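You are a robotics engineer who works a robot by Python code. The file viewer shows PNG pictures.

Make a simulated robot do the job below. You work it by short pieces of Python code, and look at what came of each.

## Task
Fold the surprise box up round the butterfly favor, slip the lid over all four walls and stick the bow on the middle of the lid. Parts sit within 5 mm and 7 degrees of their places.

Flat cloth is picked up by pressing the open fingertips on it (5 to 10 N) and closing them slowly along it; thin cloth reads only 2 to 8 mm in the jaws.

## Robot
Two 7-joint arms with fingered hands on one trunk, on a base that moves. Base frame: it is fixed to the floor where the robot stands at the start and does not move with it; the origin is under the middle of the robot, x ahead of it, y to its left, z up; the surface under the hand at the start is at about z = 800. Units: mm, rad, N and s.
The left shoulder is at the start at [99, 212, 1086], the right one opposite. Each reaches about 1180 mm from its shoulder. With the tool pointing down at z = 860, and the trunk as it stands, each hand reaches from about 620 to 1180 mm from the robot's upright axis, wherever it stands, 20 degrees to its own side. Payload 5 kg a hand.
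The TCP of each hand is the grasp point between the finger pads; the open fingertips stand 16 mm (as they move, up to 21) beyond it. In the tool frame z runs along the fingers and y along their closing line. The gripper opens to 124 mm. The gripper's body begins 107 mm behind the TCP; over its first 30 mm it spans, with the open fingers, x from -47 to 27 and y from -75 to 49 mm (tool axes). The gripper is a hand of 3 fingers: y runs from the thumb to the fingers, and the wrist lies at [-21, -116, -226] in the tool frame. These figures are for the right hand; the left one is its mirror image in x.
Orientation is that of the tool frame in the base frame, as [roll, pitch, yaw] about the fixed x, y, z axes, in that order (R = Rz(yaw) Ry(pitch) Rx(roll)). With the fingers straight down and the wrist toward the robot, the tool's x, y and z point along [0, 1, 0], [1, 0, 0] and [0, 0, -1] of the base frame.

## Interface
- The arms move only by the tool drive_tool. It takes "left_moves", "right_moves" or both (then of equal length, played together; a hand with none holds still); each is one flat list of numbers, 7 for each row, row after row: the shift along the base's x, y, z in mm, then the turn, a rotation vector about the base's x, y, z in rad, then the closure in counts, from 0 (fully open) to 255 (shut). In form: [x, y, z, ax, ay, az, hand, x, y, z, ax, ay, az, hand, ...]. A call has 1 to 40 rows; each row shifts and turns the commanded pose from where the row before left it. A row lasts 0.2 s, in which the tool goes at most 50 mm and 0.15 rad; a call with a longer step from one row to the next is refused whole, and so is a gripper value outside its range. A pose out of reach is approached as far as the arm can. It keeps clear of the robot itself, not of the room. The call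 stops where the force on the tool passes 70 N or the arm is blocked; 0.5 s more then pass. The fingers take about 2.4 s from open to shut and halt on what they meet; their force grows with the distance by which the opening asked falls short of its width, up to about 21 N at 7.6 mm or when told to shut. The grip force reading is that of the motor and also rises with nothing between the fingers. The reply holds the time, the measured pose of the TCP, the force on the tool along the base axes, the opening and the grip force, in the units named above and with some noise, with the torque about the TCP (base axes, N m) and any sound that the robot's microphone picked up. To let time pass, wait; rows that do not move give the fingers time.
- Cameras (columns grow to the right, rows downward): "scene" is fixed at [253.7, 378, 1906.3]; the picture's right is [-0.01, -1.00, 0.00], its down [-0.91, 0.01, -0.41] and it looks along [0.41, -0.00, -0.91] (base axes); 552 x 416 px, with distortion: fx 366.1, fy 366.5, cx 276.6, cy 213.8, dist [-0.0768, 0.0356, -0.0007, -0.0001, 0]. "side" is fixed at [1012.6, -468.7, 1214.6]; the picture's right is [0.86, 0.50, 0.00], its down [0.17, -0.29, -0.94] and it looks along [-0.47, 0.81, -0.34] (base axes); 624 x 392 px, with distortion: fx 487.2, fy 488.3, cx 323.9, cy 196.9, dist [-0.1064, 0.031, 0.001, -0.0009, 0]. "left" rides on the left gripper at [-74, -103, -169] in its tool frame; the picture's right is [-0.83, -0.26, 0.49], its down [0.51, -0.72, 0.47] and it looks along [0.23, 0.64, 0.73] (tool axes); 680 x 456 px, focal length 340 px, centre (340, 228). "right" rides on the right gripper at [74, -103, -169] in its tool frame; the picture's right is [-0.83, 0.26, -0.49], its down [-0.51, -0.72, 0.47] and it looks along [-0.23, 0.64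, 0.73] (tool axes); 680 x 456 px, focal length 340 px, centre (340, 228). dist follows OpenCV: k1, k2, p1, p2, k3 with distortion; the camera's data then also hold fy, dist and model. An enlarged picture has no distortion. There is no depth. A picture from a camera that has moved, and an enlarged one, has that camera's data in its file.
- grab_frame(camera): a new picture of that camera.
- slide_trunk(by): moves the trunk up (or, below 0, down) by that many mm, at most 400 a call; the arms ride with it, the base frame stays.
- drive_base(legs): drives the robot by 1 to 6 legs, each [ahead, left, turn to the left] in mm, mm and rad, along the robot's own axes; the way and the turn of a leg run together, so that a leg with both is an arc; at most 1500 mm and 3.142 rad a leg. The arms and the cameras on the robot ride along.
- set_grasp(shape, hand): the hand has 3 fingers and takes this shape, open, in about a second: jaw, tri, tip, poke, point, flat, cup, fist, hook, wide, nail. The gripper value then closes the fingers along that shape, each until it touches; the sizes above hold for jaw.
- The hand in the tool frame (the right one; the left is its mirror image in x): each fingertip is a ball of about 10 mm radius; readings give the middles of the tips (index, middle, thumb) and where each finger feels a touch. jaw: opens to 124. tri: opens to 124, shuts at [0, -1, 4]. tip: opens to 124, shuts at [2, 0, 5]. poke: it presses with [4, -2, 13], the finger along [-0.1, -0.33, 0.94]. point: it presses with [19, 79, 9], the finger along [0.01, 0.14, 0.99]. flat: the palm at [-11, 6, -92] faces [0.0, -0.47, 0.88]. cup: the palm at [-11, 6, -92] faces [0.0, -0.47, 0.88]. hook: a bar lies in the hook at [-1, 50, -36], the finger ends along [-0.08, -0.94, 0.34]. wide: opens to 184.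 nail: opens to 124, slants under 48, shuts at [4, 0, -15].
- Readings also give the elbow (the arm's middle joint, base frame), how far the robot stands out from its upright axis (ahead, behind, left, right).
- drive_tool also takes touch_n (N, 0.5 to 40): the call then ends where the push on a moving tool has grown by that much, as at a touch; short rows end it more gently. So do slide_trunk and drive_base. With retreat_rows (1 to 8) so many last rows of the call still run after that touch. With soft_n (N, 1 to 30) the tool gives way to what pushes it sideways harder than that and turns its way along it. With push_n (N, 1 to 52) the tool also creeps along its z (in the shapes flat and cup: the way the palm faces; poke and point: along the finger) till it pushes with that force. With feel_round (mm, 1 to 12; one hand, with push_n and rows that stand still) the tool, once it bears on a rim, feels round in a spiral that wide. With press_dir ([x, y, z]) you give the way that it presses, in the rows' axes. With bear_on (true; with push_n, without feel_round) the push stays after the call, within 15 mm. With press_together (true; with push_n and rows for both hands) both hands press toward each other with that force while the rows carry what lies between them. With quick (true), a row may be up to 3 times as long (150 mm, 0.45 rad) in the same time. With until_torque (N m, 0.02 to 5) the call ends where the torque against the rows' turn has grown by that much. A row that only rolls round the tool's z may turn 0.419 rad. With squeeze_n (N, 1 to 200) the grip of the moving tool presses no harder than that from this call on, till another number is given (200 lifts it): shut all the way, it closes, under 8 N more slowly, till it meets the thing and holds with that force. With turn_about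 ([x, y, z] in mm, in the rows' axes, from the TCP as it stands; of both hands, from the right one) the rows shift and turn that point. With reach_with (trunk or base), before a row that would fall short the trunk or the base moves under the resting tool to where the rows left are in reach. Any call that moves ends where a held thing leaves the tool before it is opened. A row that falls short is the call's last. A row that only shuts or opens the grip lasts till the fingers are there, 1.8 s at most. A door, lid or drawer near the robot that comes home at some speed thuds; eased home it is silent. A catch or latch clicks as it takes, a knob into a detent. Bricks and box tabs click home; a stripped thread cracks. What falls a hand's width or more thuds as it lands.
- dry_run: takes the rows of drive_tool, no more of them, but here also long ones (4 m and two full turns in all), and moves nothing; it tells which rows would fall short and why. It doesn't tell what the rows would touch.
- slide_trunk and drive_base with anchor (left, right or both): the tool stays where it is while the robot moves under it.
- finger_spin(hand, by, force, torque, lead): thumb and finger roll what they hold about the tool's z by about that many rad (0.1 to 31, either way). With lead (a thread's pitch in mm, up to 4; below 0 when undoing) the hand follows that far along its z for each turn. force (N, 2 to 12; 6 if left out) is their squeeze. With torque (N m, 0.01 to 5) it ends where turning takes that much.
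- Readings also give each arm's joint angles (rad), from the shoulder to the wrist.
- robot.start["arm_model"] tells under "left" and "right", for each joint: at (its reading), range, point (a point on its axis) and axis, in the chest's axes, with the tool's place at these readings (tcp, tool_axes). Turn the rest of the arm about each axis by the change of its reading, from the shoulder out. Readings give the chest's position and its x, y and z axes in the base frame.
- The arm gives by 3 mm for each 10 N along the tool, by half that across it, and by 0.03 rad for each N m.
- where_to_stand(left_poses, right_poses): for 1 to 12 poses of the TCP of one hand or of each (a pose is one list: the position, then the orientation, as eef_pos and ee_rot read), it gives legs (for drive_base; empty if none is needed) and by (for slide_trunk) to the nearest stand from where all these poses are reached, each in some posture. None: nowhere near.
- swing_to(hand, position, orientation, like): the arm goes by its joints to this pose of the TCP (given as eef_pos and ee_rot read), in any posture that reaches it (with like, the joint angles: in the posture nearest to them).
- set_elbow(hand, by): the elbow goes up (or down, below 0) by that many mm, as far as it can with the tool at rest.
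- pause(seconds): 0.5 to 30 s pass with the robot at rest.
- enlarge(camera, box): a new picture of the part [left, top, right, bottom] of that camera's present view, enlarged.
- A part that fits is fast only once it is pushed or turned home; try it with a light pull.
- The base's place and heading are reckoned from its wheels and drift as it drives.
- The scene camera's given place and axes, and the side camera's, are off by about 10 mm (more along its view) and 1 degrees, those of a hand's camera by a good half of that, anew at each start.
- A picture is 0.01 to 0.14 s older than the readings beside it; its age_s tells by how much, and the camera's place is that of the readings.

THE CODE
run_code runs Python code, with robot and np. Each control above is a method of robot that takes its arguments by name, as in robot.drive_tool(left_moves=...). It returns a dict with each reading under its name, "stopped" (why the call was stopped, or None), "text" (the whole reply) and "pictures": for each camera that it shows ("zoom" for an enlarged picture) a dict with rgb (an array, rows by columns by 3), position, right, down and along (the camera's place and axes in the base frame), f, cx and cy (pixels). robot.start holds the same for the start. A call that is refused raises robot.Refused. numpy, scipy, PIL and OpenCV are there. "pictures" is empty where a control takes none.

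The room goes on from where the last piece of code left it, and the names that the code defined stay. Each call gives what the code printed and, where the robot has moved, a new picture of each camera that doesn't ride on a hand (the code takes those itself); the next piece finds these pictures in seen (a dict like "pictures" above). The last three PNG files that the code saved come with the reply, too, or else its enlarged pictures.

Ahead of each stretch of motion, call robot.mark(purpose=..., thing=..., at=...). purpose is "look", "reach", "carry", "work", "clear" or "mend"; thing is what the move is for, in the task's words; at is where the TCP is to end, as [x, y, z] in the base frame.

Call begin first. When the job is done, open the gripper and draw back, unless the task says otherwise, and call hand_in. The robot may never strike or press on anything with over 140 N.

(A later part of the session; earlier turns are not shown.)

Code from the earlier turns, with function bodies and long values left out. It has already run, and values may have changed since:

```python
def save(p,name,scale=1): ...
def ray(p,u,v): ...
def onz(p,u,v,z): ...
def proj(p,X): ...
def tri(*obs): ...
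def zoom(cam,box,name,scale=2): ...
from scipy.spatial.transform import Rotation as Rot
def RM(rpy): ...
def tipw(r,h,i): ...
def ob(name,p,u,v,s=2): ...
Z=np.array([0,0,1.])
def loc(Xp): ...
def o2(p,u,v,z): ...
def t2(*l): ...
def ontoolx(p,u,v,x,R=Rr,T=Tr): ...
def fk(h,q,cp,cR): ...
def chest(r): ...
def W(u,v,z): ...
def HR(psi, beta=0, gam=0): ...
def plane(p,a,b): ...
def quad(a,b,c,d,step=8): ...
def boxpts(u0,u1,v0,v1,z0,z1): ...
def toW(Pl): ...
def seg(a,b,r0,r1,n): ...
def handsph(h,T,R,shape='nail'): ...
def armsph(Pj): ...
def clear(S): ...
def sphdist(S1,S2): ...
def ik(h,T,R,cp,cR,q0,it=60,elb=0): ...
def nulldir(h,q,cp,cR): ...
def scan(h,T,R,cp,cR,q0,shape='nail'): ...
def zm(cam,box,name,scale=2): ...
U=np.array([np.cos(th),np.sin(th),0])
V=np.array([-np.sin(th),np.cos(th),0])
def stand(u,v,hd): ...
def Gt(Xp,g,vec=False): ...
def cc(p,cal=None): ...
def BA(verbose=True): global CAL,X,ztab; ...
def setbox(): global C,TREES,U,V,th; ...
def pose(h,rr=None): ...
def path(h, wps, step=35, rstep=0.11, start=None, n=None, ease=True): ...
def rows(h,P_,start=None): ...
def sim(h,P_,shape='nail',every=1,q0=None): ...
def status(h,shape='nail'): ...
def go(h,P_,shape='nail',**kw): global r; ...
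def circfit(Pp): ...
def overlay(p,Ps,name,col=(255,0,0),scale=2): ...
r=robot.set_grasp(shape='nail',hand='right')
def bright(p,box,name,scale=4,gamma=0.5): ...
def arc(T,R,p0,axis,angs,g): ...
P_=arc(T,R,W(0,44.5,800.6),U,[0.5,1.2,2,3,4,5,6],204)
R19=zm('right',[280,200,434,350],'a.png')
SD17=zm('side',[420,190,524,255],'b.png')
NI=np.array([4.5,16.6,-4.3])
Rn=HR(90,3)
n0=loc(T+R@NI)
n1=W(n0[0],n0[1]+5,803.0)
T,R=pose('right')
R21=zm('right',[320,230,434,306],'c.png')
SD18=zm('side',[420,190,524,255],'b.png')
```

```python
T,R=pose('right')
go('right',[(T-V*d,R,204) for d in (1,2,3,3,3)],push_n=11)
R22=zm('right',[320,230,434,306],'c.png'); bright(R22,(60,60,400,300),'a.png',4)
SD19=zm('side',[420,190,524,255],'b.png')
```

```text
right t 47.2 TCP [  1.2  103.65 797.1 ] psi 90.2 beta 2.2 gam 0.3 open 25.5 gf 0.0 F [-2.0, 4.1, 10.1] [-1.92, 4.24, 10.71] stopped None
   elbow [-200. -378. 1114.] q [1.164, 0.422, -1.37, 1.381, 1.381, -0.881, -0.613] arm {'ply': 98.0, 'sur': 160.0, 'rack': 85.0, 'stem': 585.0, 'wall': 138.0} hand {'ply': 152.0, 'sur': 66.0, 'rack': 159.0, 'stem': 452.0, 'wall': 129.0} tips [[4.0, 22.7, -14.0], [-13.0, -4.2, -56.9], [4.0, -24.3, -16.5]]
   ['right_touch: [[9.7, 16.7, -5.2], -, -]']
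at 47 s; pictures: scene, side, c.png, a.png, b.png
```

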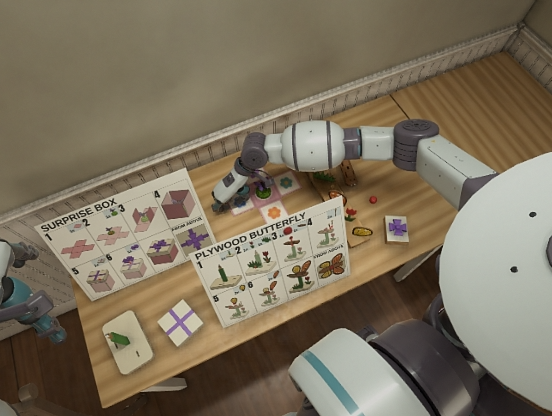

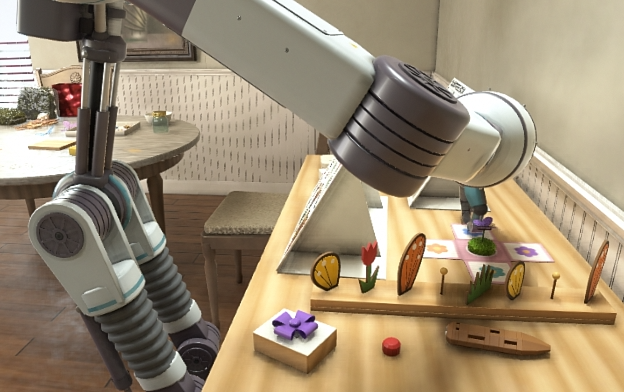

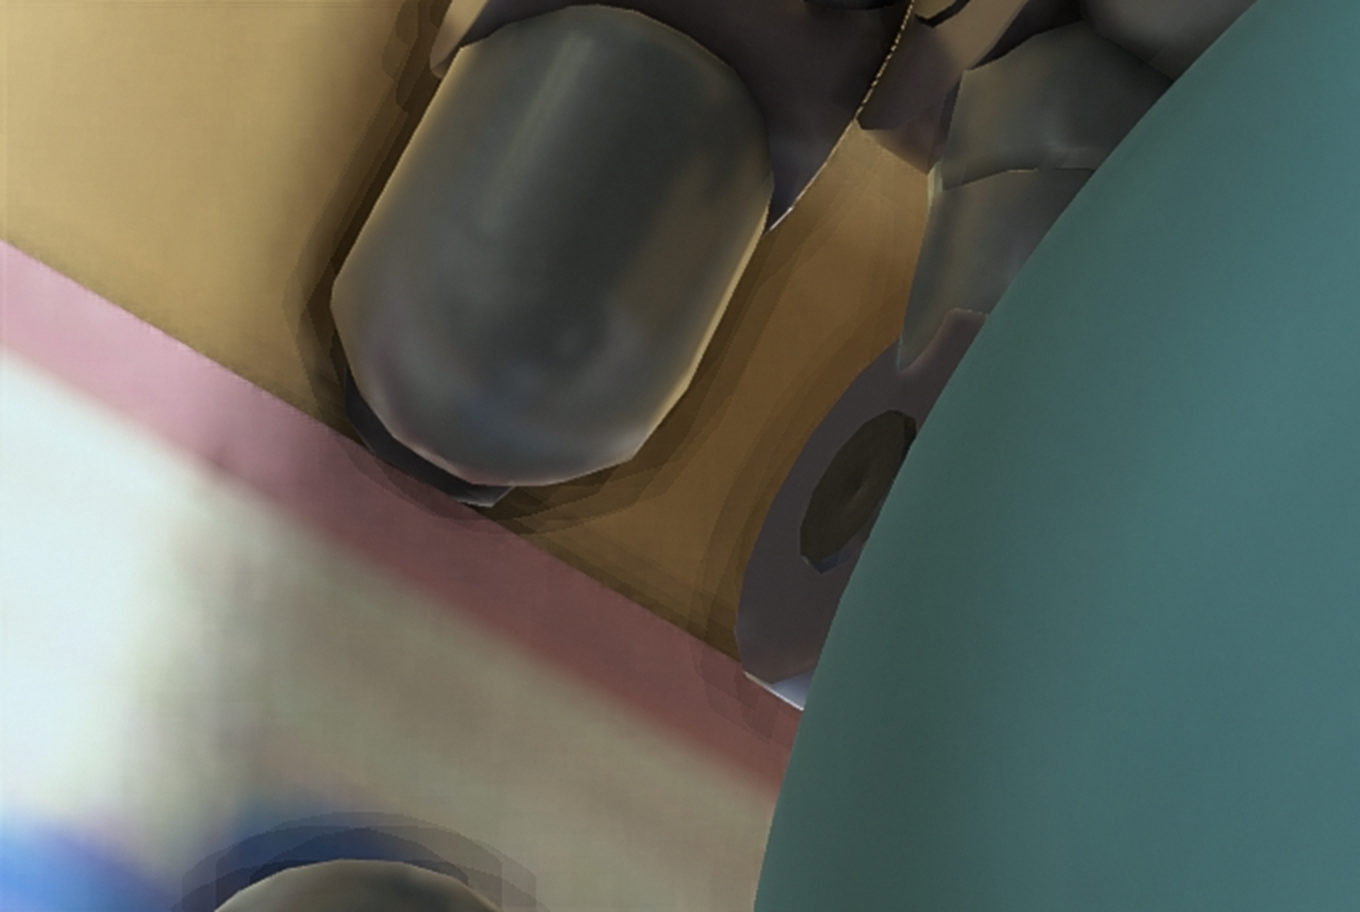

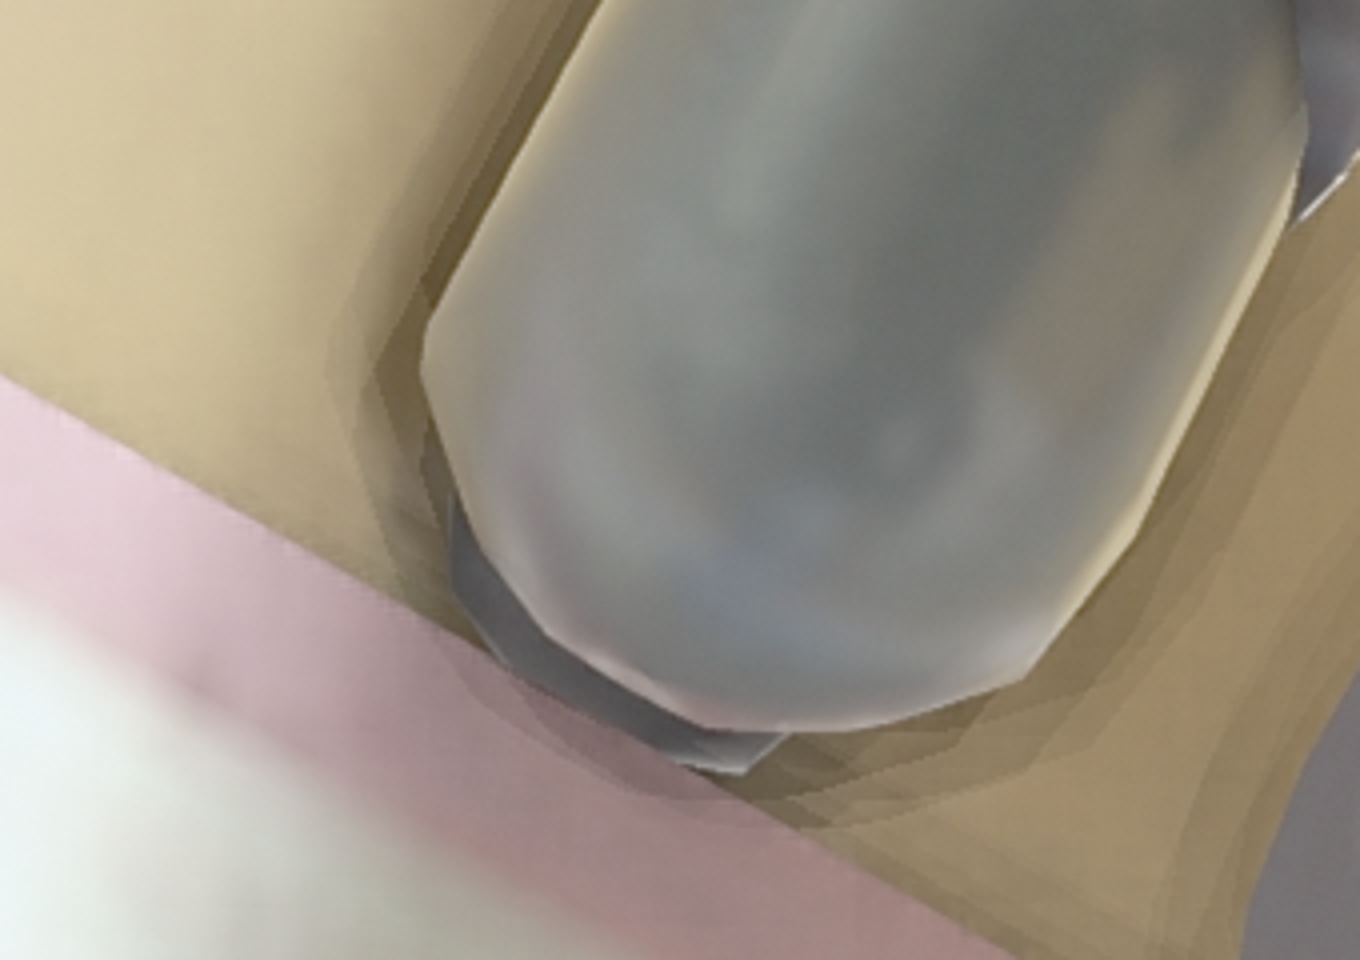

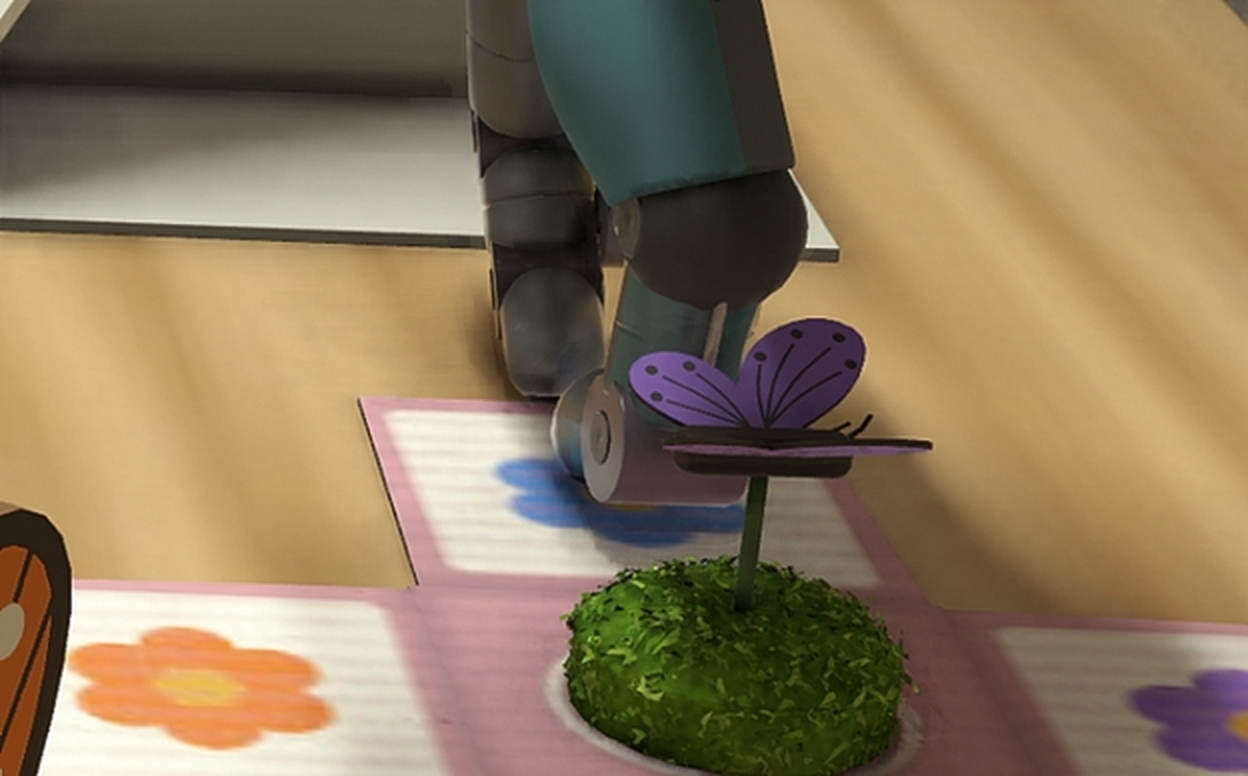

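```python
T,R=pose('right')
P_=[(T-V*d+[0,0,z],R,204) for d,z in [(0,1.2),(0,2.4),(0.3,3.4),(0.9,4.2),(1.6,5),(2.3,5.9),(3,6.9),(3.8,8),(4.6,9.2)]]
go('right',P_)
R23=zm('right',[280,200,434,350],'a.png'); SD20=zm('side',[420,190,524,255],'b.png')
```

```text
right t 49.5 TCP [  1.51  94.08 800.1 ] psi 90.0 beta 2.6 gam 0.3 open 25.6 gf 0.0 F [0.2, -0.5, 0.4] None stopped None
   elbow [-201. -382. 1114.] q [1.168, 0.438, -1.368, 1.4, 1.377, -0.895, -0.604] arm {'ply': 101.0, 'sur': 166.0, 'rack': 89.0, 'stem': 591.0, 'wall': 139.0} hand {'ply': 150.0, 'sur': 73.0, 'rack': 154.0, 'stem': 460.0, 'wall': 129.0} tips [[3.8, 22.1, -14.7], [-13.0, -4.2, -56.9], [4.0, -24.3, -16.5]]
at 49 s; pictures: scene, side, a.png, b.png
```

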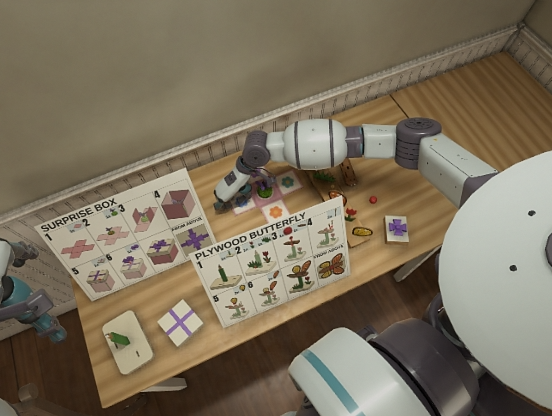

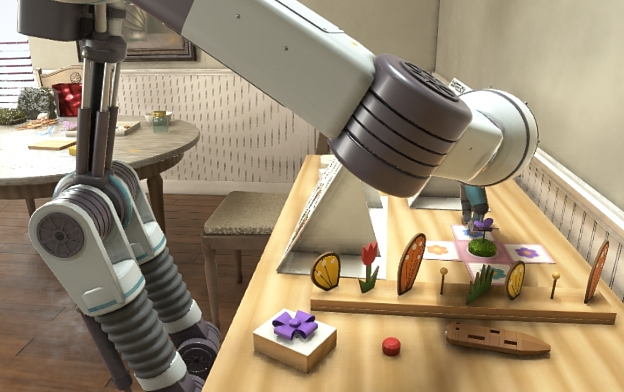

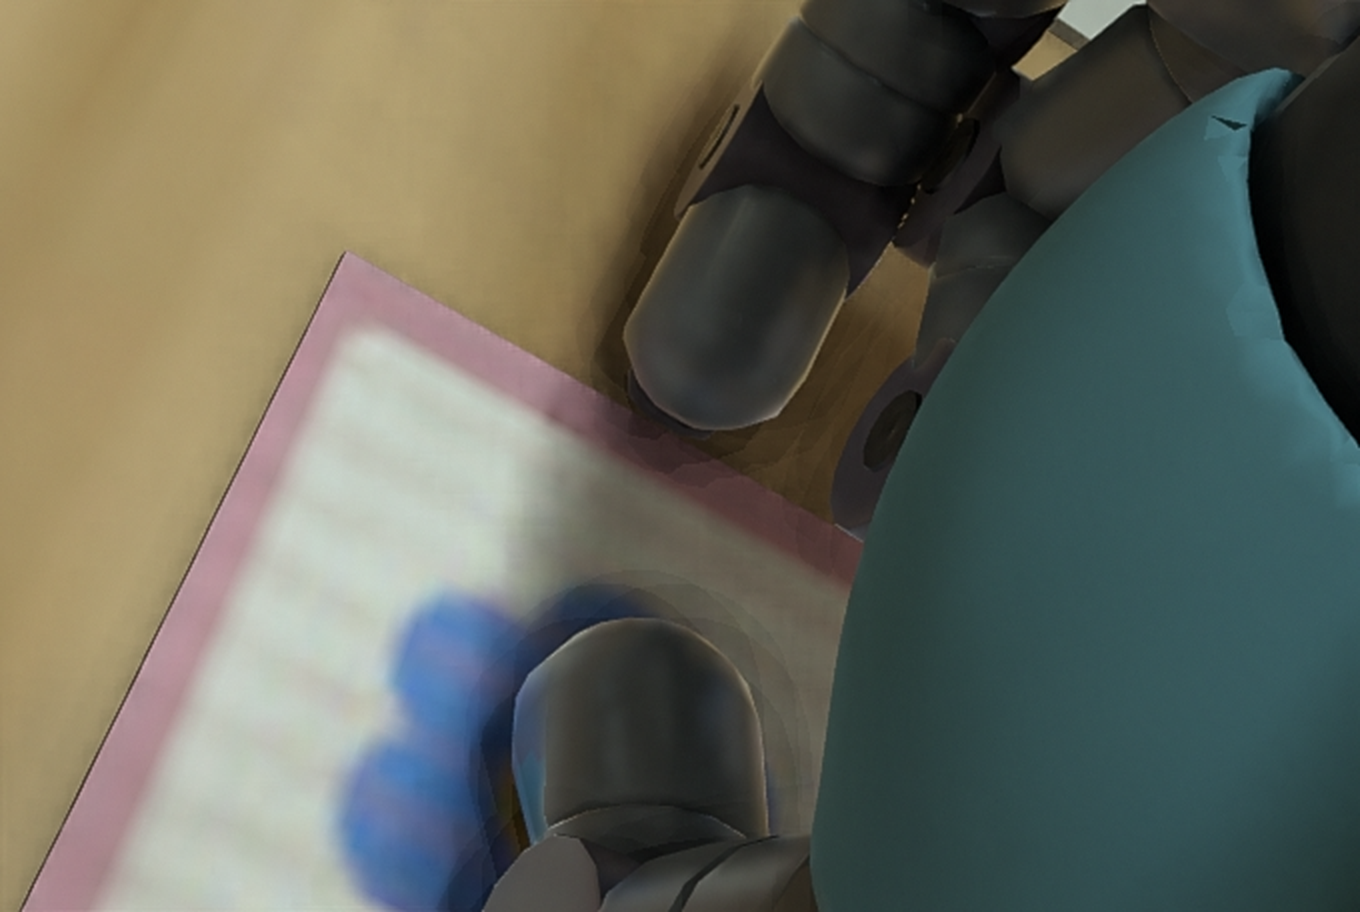

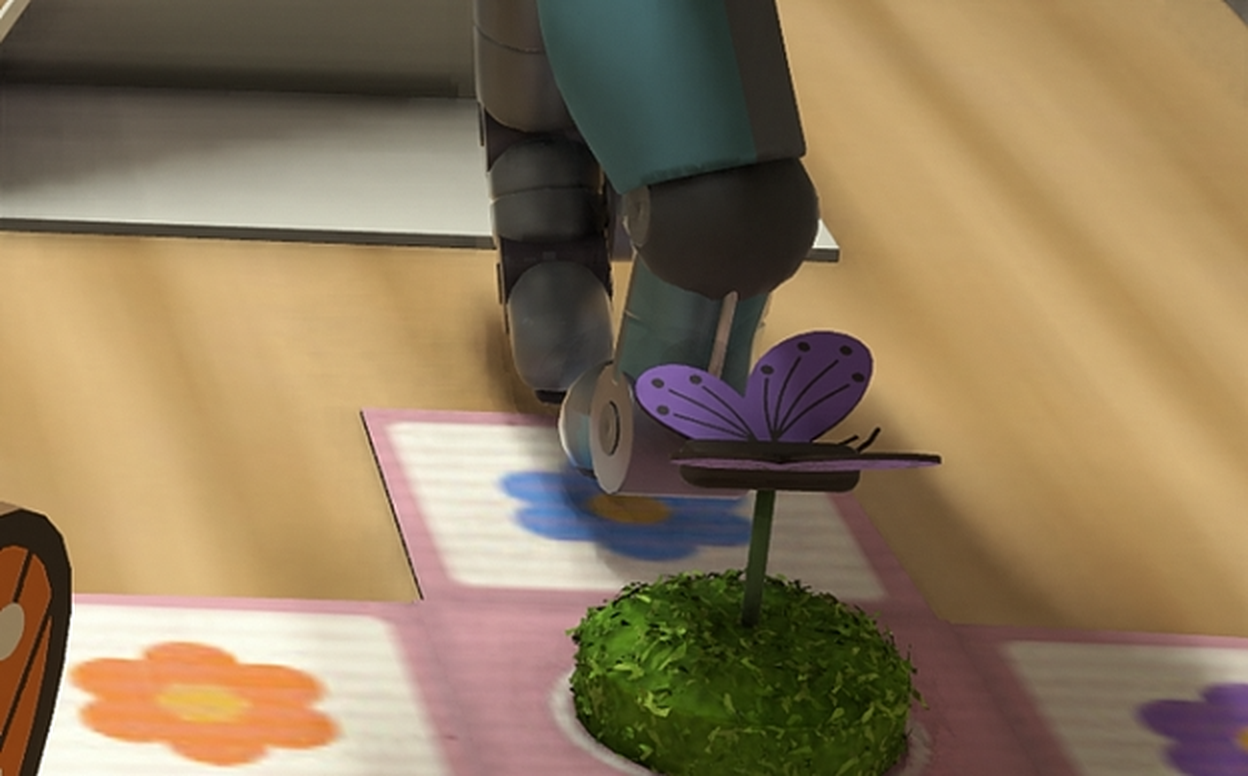

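```python
print('blue near',loc(o2(R23,346,252,801.2)),'edge',loc(o2(R23,830,522,801.2)),'side',loc(o2(SD20,361,410,801.2)),loc(o2(SD20,422,601,801.2)),loc(o2(SD20,950,623,801.2)))
cp,cR=chest(r); qn=np.array(r['right_joint angles'])
for n,(T_,R_) in {'blue0':(W(0,98,810),HR(0)),'blue10':(W(0,98,810),HR(10)),'blue180':(W(0,98,810),HR(180)),'blue0 g':(W(0,98,810),HR(0,0,-20)),'teal0':(W(0,-130,810),HR(0)),'teal180':(W(0,-130,810),HR(180)),'or90':(W(-115,-16,810),HR(90)),'pur90':(W(115,-16,810),HR(90))}.items():
    q0=qn.copy()
    if '180' in n: q0[6]=-2.4
    elif n[-2:]!='90': q0[6]=1.2; q0[4]=0.6
    o=scan('right',T_,R_,cp,cR,q0); print(n,clear(handsph('right',T_,R_)))
    print('    ',[(loc(a[1]).round().astype(int).tolist(),int(min(a[2].values()))) for a in o][::3])
    if o: print('    ',max(o,key=lambda a:min(a[2].values()))[3])
```

```text
blue near [-40.38 113.41 801.2 ] edge [ 20.94 114.03 801.2 ] side [-41.36 113.78 801.2 ] [-44.52  28.26 801.2 ] [ 44.87  27.54 801.2 ]
blue0 {'ply': 51.0, 'sur': 54.0, 'rack': 220.0, 'stem': 397.0, 'wall': 128.0}
     [([-513, -87, 929], -64), ([-438, -203, 916], -58), ([-348, -292, 953], -22), ([-261, -342, 1027], 2), ([-211, -353, 1089], 15), ([-153, -336, 1193], 39), ([-122, -278, 1301], 51), ([-128, -182, 1395], 52)]
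     [ 1.83  0.09 -2.42  1.64  0.78 -0.98  2.23]
blue10 {'ply': 57.0, 'sur': 72.0, 'rack': 203.0, 'stem': 410.0, 'wall': 130.0}
     [([-523, -69, 936], -65), ([-460, -186, 912], -64), ([-372, -287, 939], -27), ([-283, -350, 1008], 3), ([-207, -371, 1101], 25), ([-167, -362, 1170], 40), ([-127, -314, 1277], 54), ([-120, -227, 1376], 58)]
     [ 1.78  0.18 -2.35  1.66  0.66 -0.93  2.05]
blue180 {'ply': 153.0, 'sur': 68.0, 'rack': 189.0, 'stem': 482.0, 'wall': 34.0}
     [([-219, -166, 1089], -36), ([-186, -191, 1130], 21), ([-167, -196, 1165], 44), ([-148, -185, 1220], 44), ([-143, -154, 1270], 44), ([-147, -122, 1298], 44), ([-147, -122, 1298], 44)]
     [ 1.34  0.05 -1.5   0.78  1.73 -1.71 -2.26]
blue0 g {'ply': 62.0, 'sur': 99.0, 'rack': 143.0, 'stem': 455.0, 'wall': 128.0}
     [([-537, -99, 920], -65), ([-477, -229, 900], -64), ([-392, -336, 933], -18), ([-303, -401, 1005], 10), ([-250, -418, 1064], 20), ([-184, -412, 1161], 35), ([-137, -366, 1261], 47), ([-118, -284, 1354], 54)]
     [ 1.81  0.23 -2.45  1.72  0.37 -0.79  2.64]
teal0 {'ply': 62.0, 'sur': 247.0, 'rack': 22.0, 'stem': 614.0, 'wall': 128.0}
     [([-537, -171, 898], -48), ([-501, -320, 895], -12), ([-436, -443, 943], 14), ([-362, -519, 1023], 36), ([-296, -549, 1109], 60), ([-257, -550, 1166], 62), ([-205, -528, 1252], 64), ([-159, -469, 1342], 66)]
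     [ 1.69  0.69 -2.24  1.9   0.46 -1.03  1.95]
teal180 {'ply': 147.0, 'sur': 268.0, 'rack': 27.0, 'stem': 691.0, 'wall': 34.0}
     [([-228, -385, 1077], 44), ([-190, -409, 1148], 44), ([-167, -409, 1199], 44), ([-138, -383, 1274], 44), ([-121, -329, 1338], 44)]
     [ 1.03  0.42 -0.96  1.19  1.33 -1.99 -2.31]
or90 {'ply': 57.0, 'sur': 142.0, 'rack': 59.0, 'stem': 516.0, 'wall': 244.0}
     [([-517, -154, 905], -53), ([-484, -287, 896], -15), ([-425, -409, 935], 3), ([-353, -490, 1010], 32), ([-286, -526, 1097], 56), ([-247, -530, 1156], 70), ([-195, -509, 1245], 76), ([-152, -451, 1337], 80), ([-135, -401, 1385], 82), ([-134, -395, 1389], 82)]
     [ 1.87  0.49 -2.5   1.83  1.72 -0.05 -0.34]
pur90 {'ply': 261.0, 'sur': 219.0, 'rack': 60.0, 'stem': 617.0, 'wall': 14.0}
     [([-306, -115, 1016], -42), ([-299, -200, 994], -5), ([-278, -287, 1005], 6), ([-244, -358, 1048], 24), ([-208, -400, 1112], 24), ([-185, -411, 1158], 24), ([-156, -405, 1226], 24), ([-136, -379, 1283], 24), ([-126, -351, 1318], 24), ([-126, -351, 1318], 24)]
     [ 0.91  0.29 -0.58  1.13  1.14 -1.33 -1.09]
at 49 s; pictures: none, as the robot has not moved
```

```python
T,R=pose('right')
robot.mark(purpose='reach',thing='surprise box left wall',at=W(0,98,810).tolist())
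r=robot.set_elbow(hand='right',by=130); status('right')
P_=path('right',[(W(1,96,820),HR(78,1.5),190),(W(0,98,838),HR(35),160),(W(0,98,826),HR(0),135)],step=20,rstep=0.12)
sim('right',P_,'nail',2)
```

```text
right t 51.1 TCP [  0.71  95.98 800.6 ] psi 90.1 beta 2.6 gam 0.2 open 25.6 gf 0.2 F [-0.3, -0.8, -0.1] None stopped None
   elbow [-136. -361. 1244.] q [1.541, 0.405, -1.958, 1.401, 1.798, -0.529, -0.611] arm {'ply': 139.0, 'sur': 165.0, 'rack': 137.0, 'stem': 589.0, 'wall': 139.0} hand {'ply': 150.0, 'sur': 71.0, 'rack': 156.0, 'stem': 458.0, 'wall': 129.0} tips [[3.8, 22.1, -14.7], [-13.0, -4.2, -56.9], [4.0, -24.3, -16.5]]
0 [  1.  96. 808.] True elb [-136. -364. 1260.] ply 139.0 hand sur 70.0 [ 1.57  0.41 -2.    1.44  1.74 -0.48 -0.48]
2 [  1.  96. 821.] True elb [-129. -361. 1298.] ply 137.0 hand sur 71.0 [ 1.67  0.4  -2.12  1.51  1.53 -0.36 -0.04]
4 [  1.  96. 829.] True elb [-130. -367. 1303.] ply 121.0 hand sur 73.0 [ 1.68  0.42 -2.12  1.59  1.07 -0.4   0.57]
6 [  0.  97. 835.] True elb [-140. -388. 1267.] ply 98.0 hand sur 75.0 [ 1.58  0.46 -1.98  1.65  0.79 -0.61  0.91]
8 [  0.  98. 838.] True elb [-148. -391. 1240.] ply 77.0 hand sur 78.0 [ 1.51  0.47 -1.88  1.69  0.63 -0.82  1.17]
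10 [  0.  98. 837.] True elb [-151. -381. 1220.] ply 61.0 hand ply 69.0 [ 1.46  0.45 -1.83  1.71  0.55 -1.01  1.38]
12 [  0.  98. 833.] True elb [-153. -366. 1204.] ply 49.0 hand ply 56.0 [ 1.43  0.41 -1.8   1.7   0.52 -1.17  1.55]
14 [  0.  98. 828.] True elb [-155. -350. 1190.] ply 42.0 hand ply 49.0 [ 1.4   0.38 -1.77  1.68  0.51 -1.3   1.68]
15 [  0.  98. 826.] True elb [-156. -344. 1185.] ply 39.0 hand ply 48.0 [ 1.39  0.37 -1.76  1.67  0.5  -1.34  1.73]
at 51 s; pictures: scene, side
```

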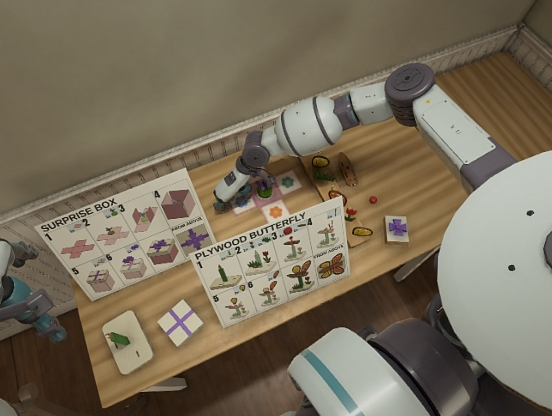

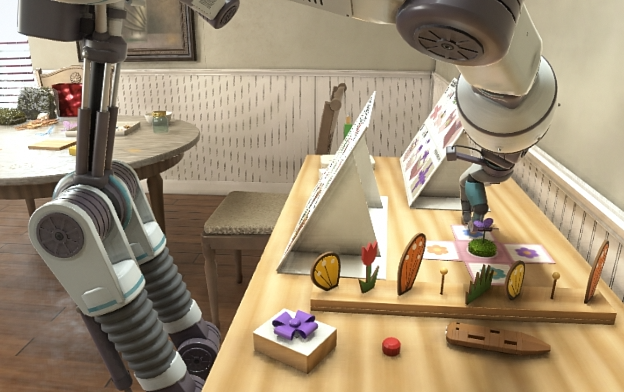

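```python
P_=path('right',[(W(1,96,820),HR(78,1.5),190),(W(0,98,838),HR(25),150)],step=20,rstep=0.125)
go('right',P_)
P_=path('right',[(W(0,98,826),HR(0),135)],step=20,rstep=0.11)
q=sim('right',P_,'nail',2)
if min(clear(armsph(fk('right',q,*chest(r))[2])).values())>30:
    go('right',P_)
    R24=zm('right',[240,170,440,420],'a.png'); SD21=zm('side',[415,180,519,245],'b.png')
```

```text
right t 53.7 TCP [  0.24  95.64 835.4 ] psi 24.7 beta -0.1 gam -0.1 open 50.6 gf 0.1 F [-1.0, 0.5, 0.0] None stopped None
   elbow [-155. -381. 1214.] q [1.442, 0.452, -1.81, 1.712, 0.538, -1.023, 1.377] arm {'ply': 58.0, 'sur': 156.0, 'rack': 134.0, 'stem': 514.0, 'wall': 242.0} hand {'ply': 68.0, 'sur': 85.0, 'rack': 192.0, 'stem': 440.0, 'wall': 135.0} tips [[2.7, 35.5, -12.1], [-13.0, -4.2, -56.9], [1.4, -36.1, -14.3]]
0 [  0.  96. 834.] True elb [-156. -379. 1207.] ply 54.0 hand ply 64.0 [ 1.43  0.44 -1.8   1.71  0.52 -1.07  1.43]
2 [  0.  97. 830.] True elb [-158. -362. 1192.] ply 44.0 hand ply 53.0 [ 1.39  0.4  -1.77  1.69  0.5  -1.23  1.59]
4 [  0.  98. 826.] True elb [-160. -345. 1179.] ply 38.0 hand ply 48.0 [ 1.37  0.37 -1.74  1.66  0.49 -1.35  1.71]
right t 55.3 TCP [  0.08 100.43 827.5 ] psi 0.2 beta 0.1 gam 0.1 open 58.0 gf 0.2 F [0.3, 0.5, 0.1] None stopped None
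   elbow [-160. -342. 1175.] q [1.365, 0.365, -1.733, 1.663, 0.494, -1.353, 1.702] arm {'ply': 38.0, 'sur': 123.0, 'rack': 128.0, 'stem': 461.0, 'wall': 256.0} hand {'ply': 48.0, 'sur': 61.0, 'rack': 230.0, 'stem': 395.0, 'wall': 128.0} tips [[1.6, 38.7, -7.0], [-13.0, -4.2, -56.9], [2.0, -40.3, -7.1]]
at 55 s; pictures: scene, side, a.png, b.png
```

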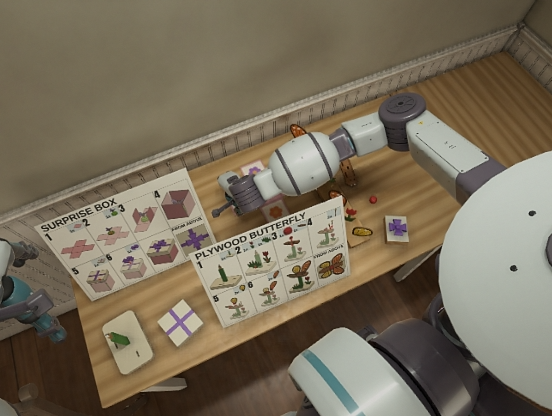

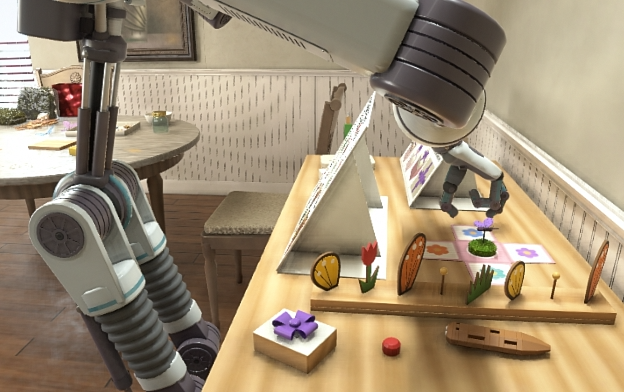

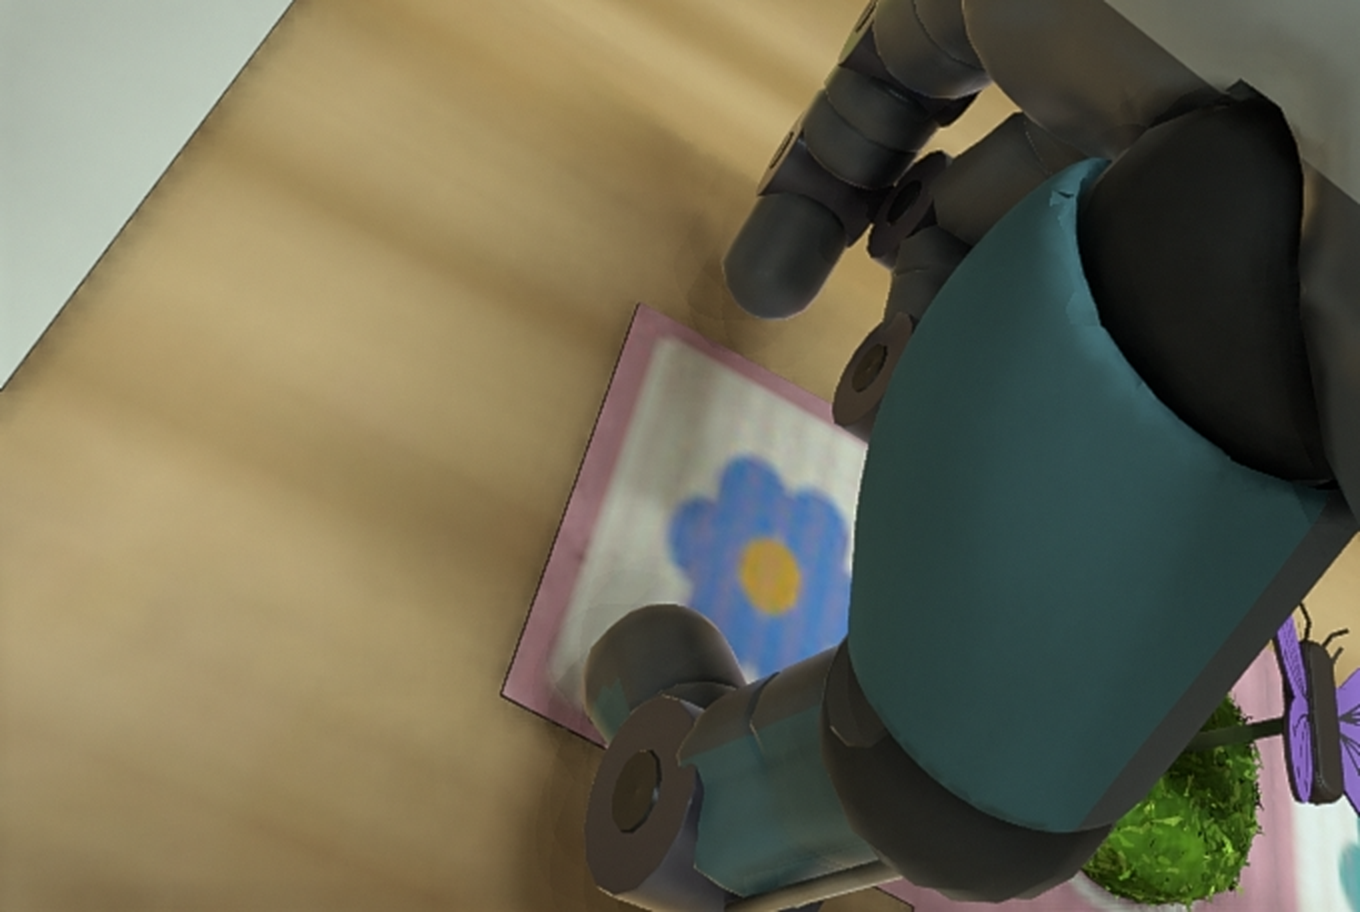

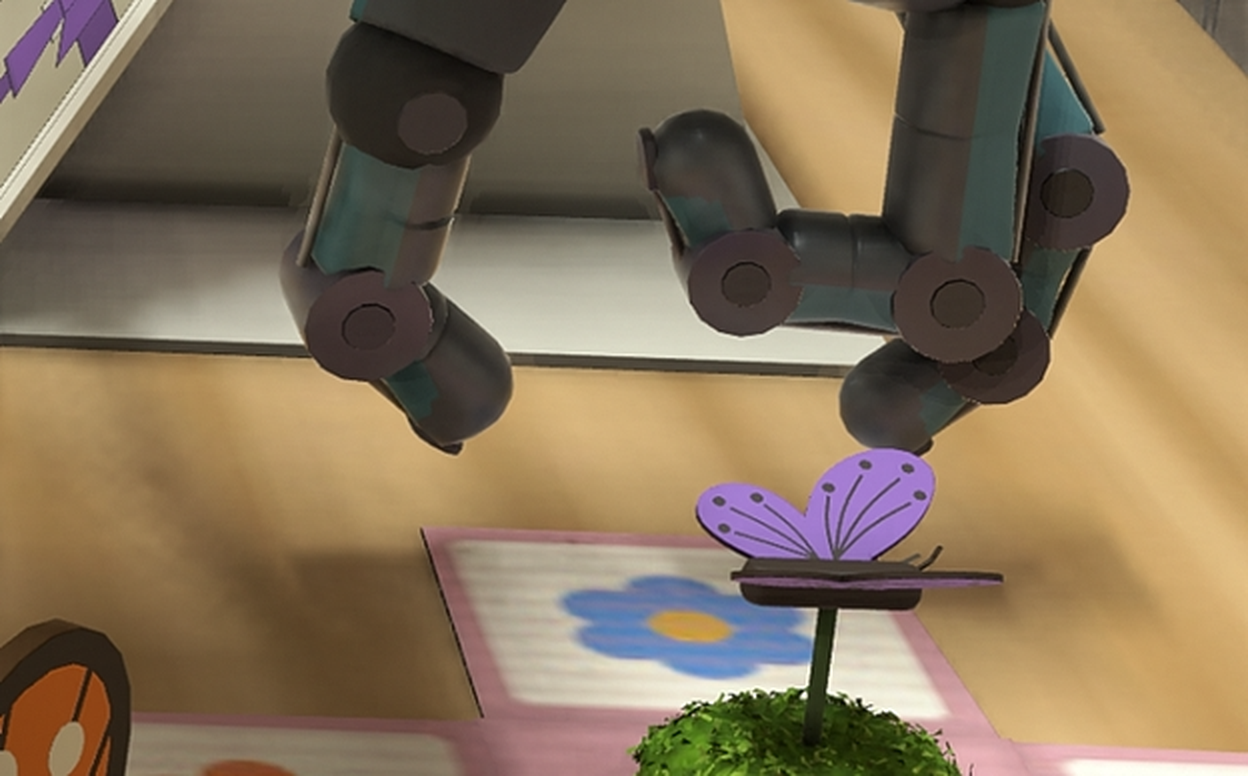

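```python
T,R=pose('right')
for n,(u,v) in {'thumb nail':(460,452),'thumb ball':(467,385),'idx ball':(888,402)}.items(): print(n,ontoolx(SD21,u,v,2,R,T))
Rq=HR(0,0); Tq=W(0.8,99,0)
go('right',[(Tq+[0,0,z],Rq,121) for z in (824,820,816,813,811,809,807,805)],touch_n=3)
R25=zm('right',[240,170,440,420],'a.png'); SD22=zm('side',[415,190,519,255],'b.png')
```

```text
thumb nail [  2.   -38.11   6.12]
thumb ball [  2.   -38.09  -7.15]
idx ball [ 2.   37.59 -6.63]
right t 57.2 TCP [  0.78  98.8  811.5 ] psi 0.2 beta 0.0 gam 0.2 open 64.8 gf 0.0 F [-0.3, 0.4, 0.0] None stopped stopped in row 7 (right hand): the force on the tool changed by as much as was asked; the commanded pose now lies on the row's line, as far along as the tool got
   elbow [-162. -342. 1171.] q [1.353, 0.36, -1.747, 1.642, 0.478, -1.332, 1.707] arm {'ply': 37.0, 'sur': 118.0, 'rack': 117.0, 'stem': 460.0, 'wall': 257.0} hand {'ply': 51.0, 'sur': 54.0, 'rack': 222.0, 'stem': 396.0, 'wall': 127.0} tips [[-0.3, 41.5, -1.3], [-13.0, -4.2, -56.9], [0.4, -44.3, -1.9]]
   ["stopped in row 7 (right hand): the force on the tool changed by as much as was asked; the commanded pose now lies on the row's line, as far along as the tool got"]
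at 57 s; pictures: scene, side, a.png, b.png
```

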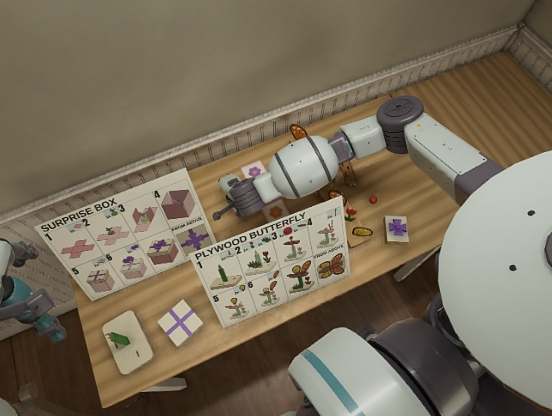

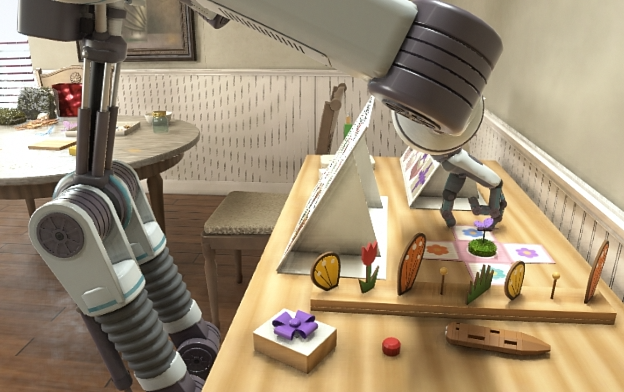

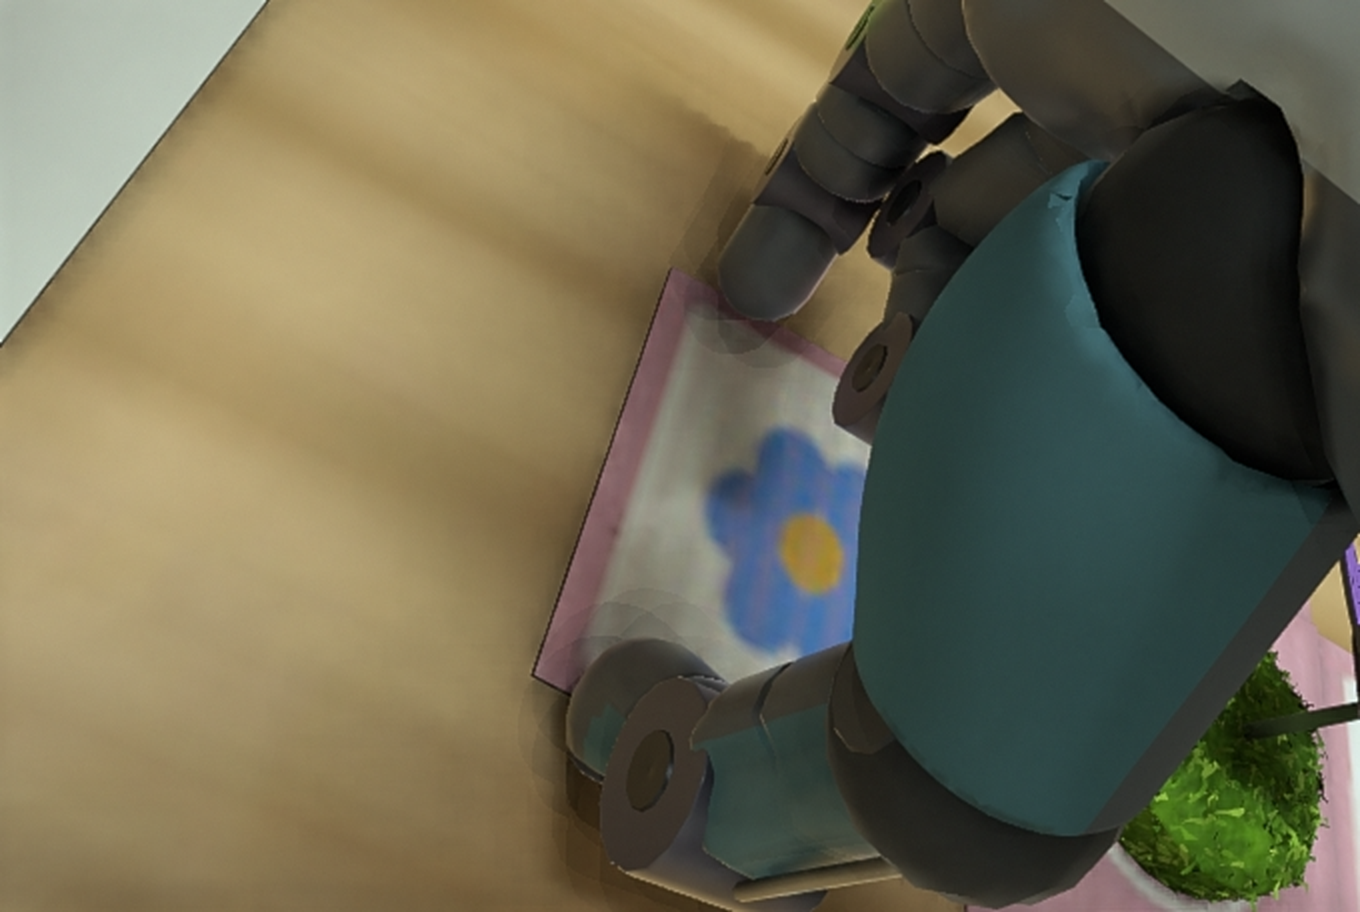

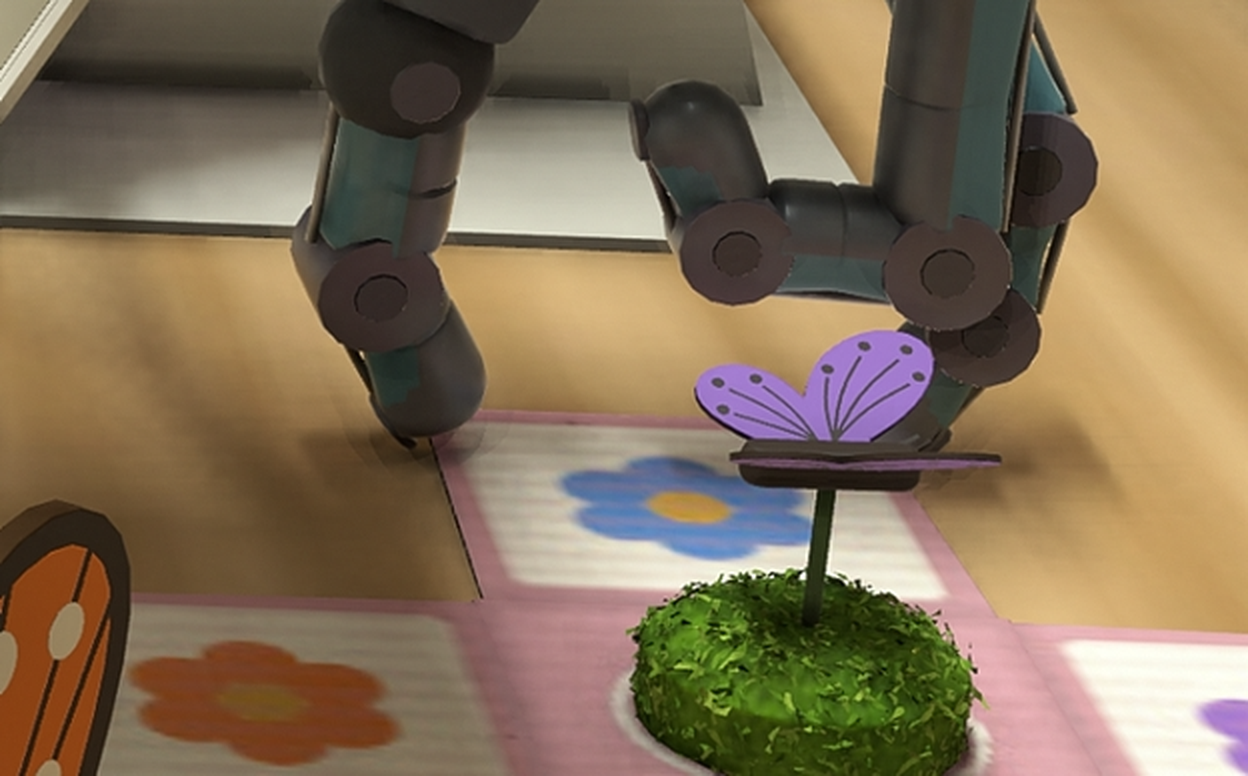

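```python
robot.mark(purpose='work',thing='surprise box left wall',at=W(0,60,865).tolist())
T,R=pose('right')
go('right',[(T+U*0.5,R,121)]*5,push_n=9)
print(r['right_moment'],np.array(r['right_moment'])@np.array([U,V,Z]).T)
SD23=zm('side',[415,190,519,255],'b.png'); bright(SD23,(160,170,280,260),'a.png',10); bright(SD23,(400,170,520,260),'c.png',10)
```

```text
right t 58.7 TCP [  0.15  98.86 811.6 ] psi 0.2 beta 0.2 gam 0.2 open 65.2 gf 0.1 F [0.0, -0.7, 10.3] [-0.14, -0.96, 10.0] stopped None
   elbow [-162. -342. 1171.] q [1.349, 0.358, -1.742, 1.637, 0.482, -1.33, 1.703] arm {'ply': 38.0, 'sur': 117.0, 'rack': 116.0, 'stem': 460.0, 'wall': 256.0} hand {'ply': 51.0, 'sur': 54.0, 'rack': 222.0, 'stem': 396.0, 'wall': 128.0} tips [[-0.2, 42.2, 0.6], [-13.0, -4.2, -56.9], [0.0, -42.8, -1.1]]
   ['right_touch: [[4.1, 43.0, 11.3], -, [-6.0, -45.5, 12.1]]']
[-0.01, 0.09, -0.08] [ 0.03  0.09 -0.08]
at 59 s; pictures: scene, side, b.png, a.png, c.png
```

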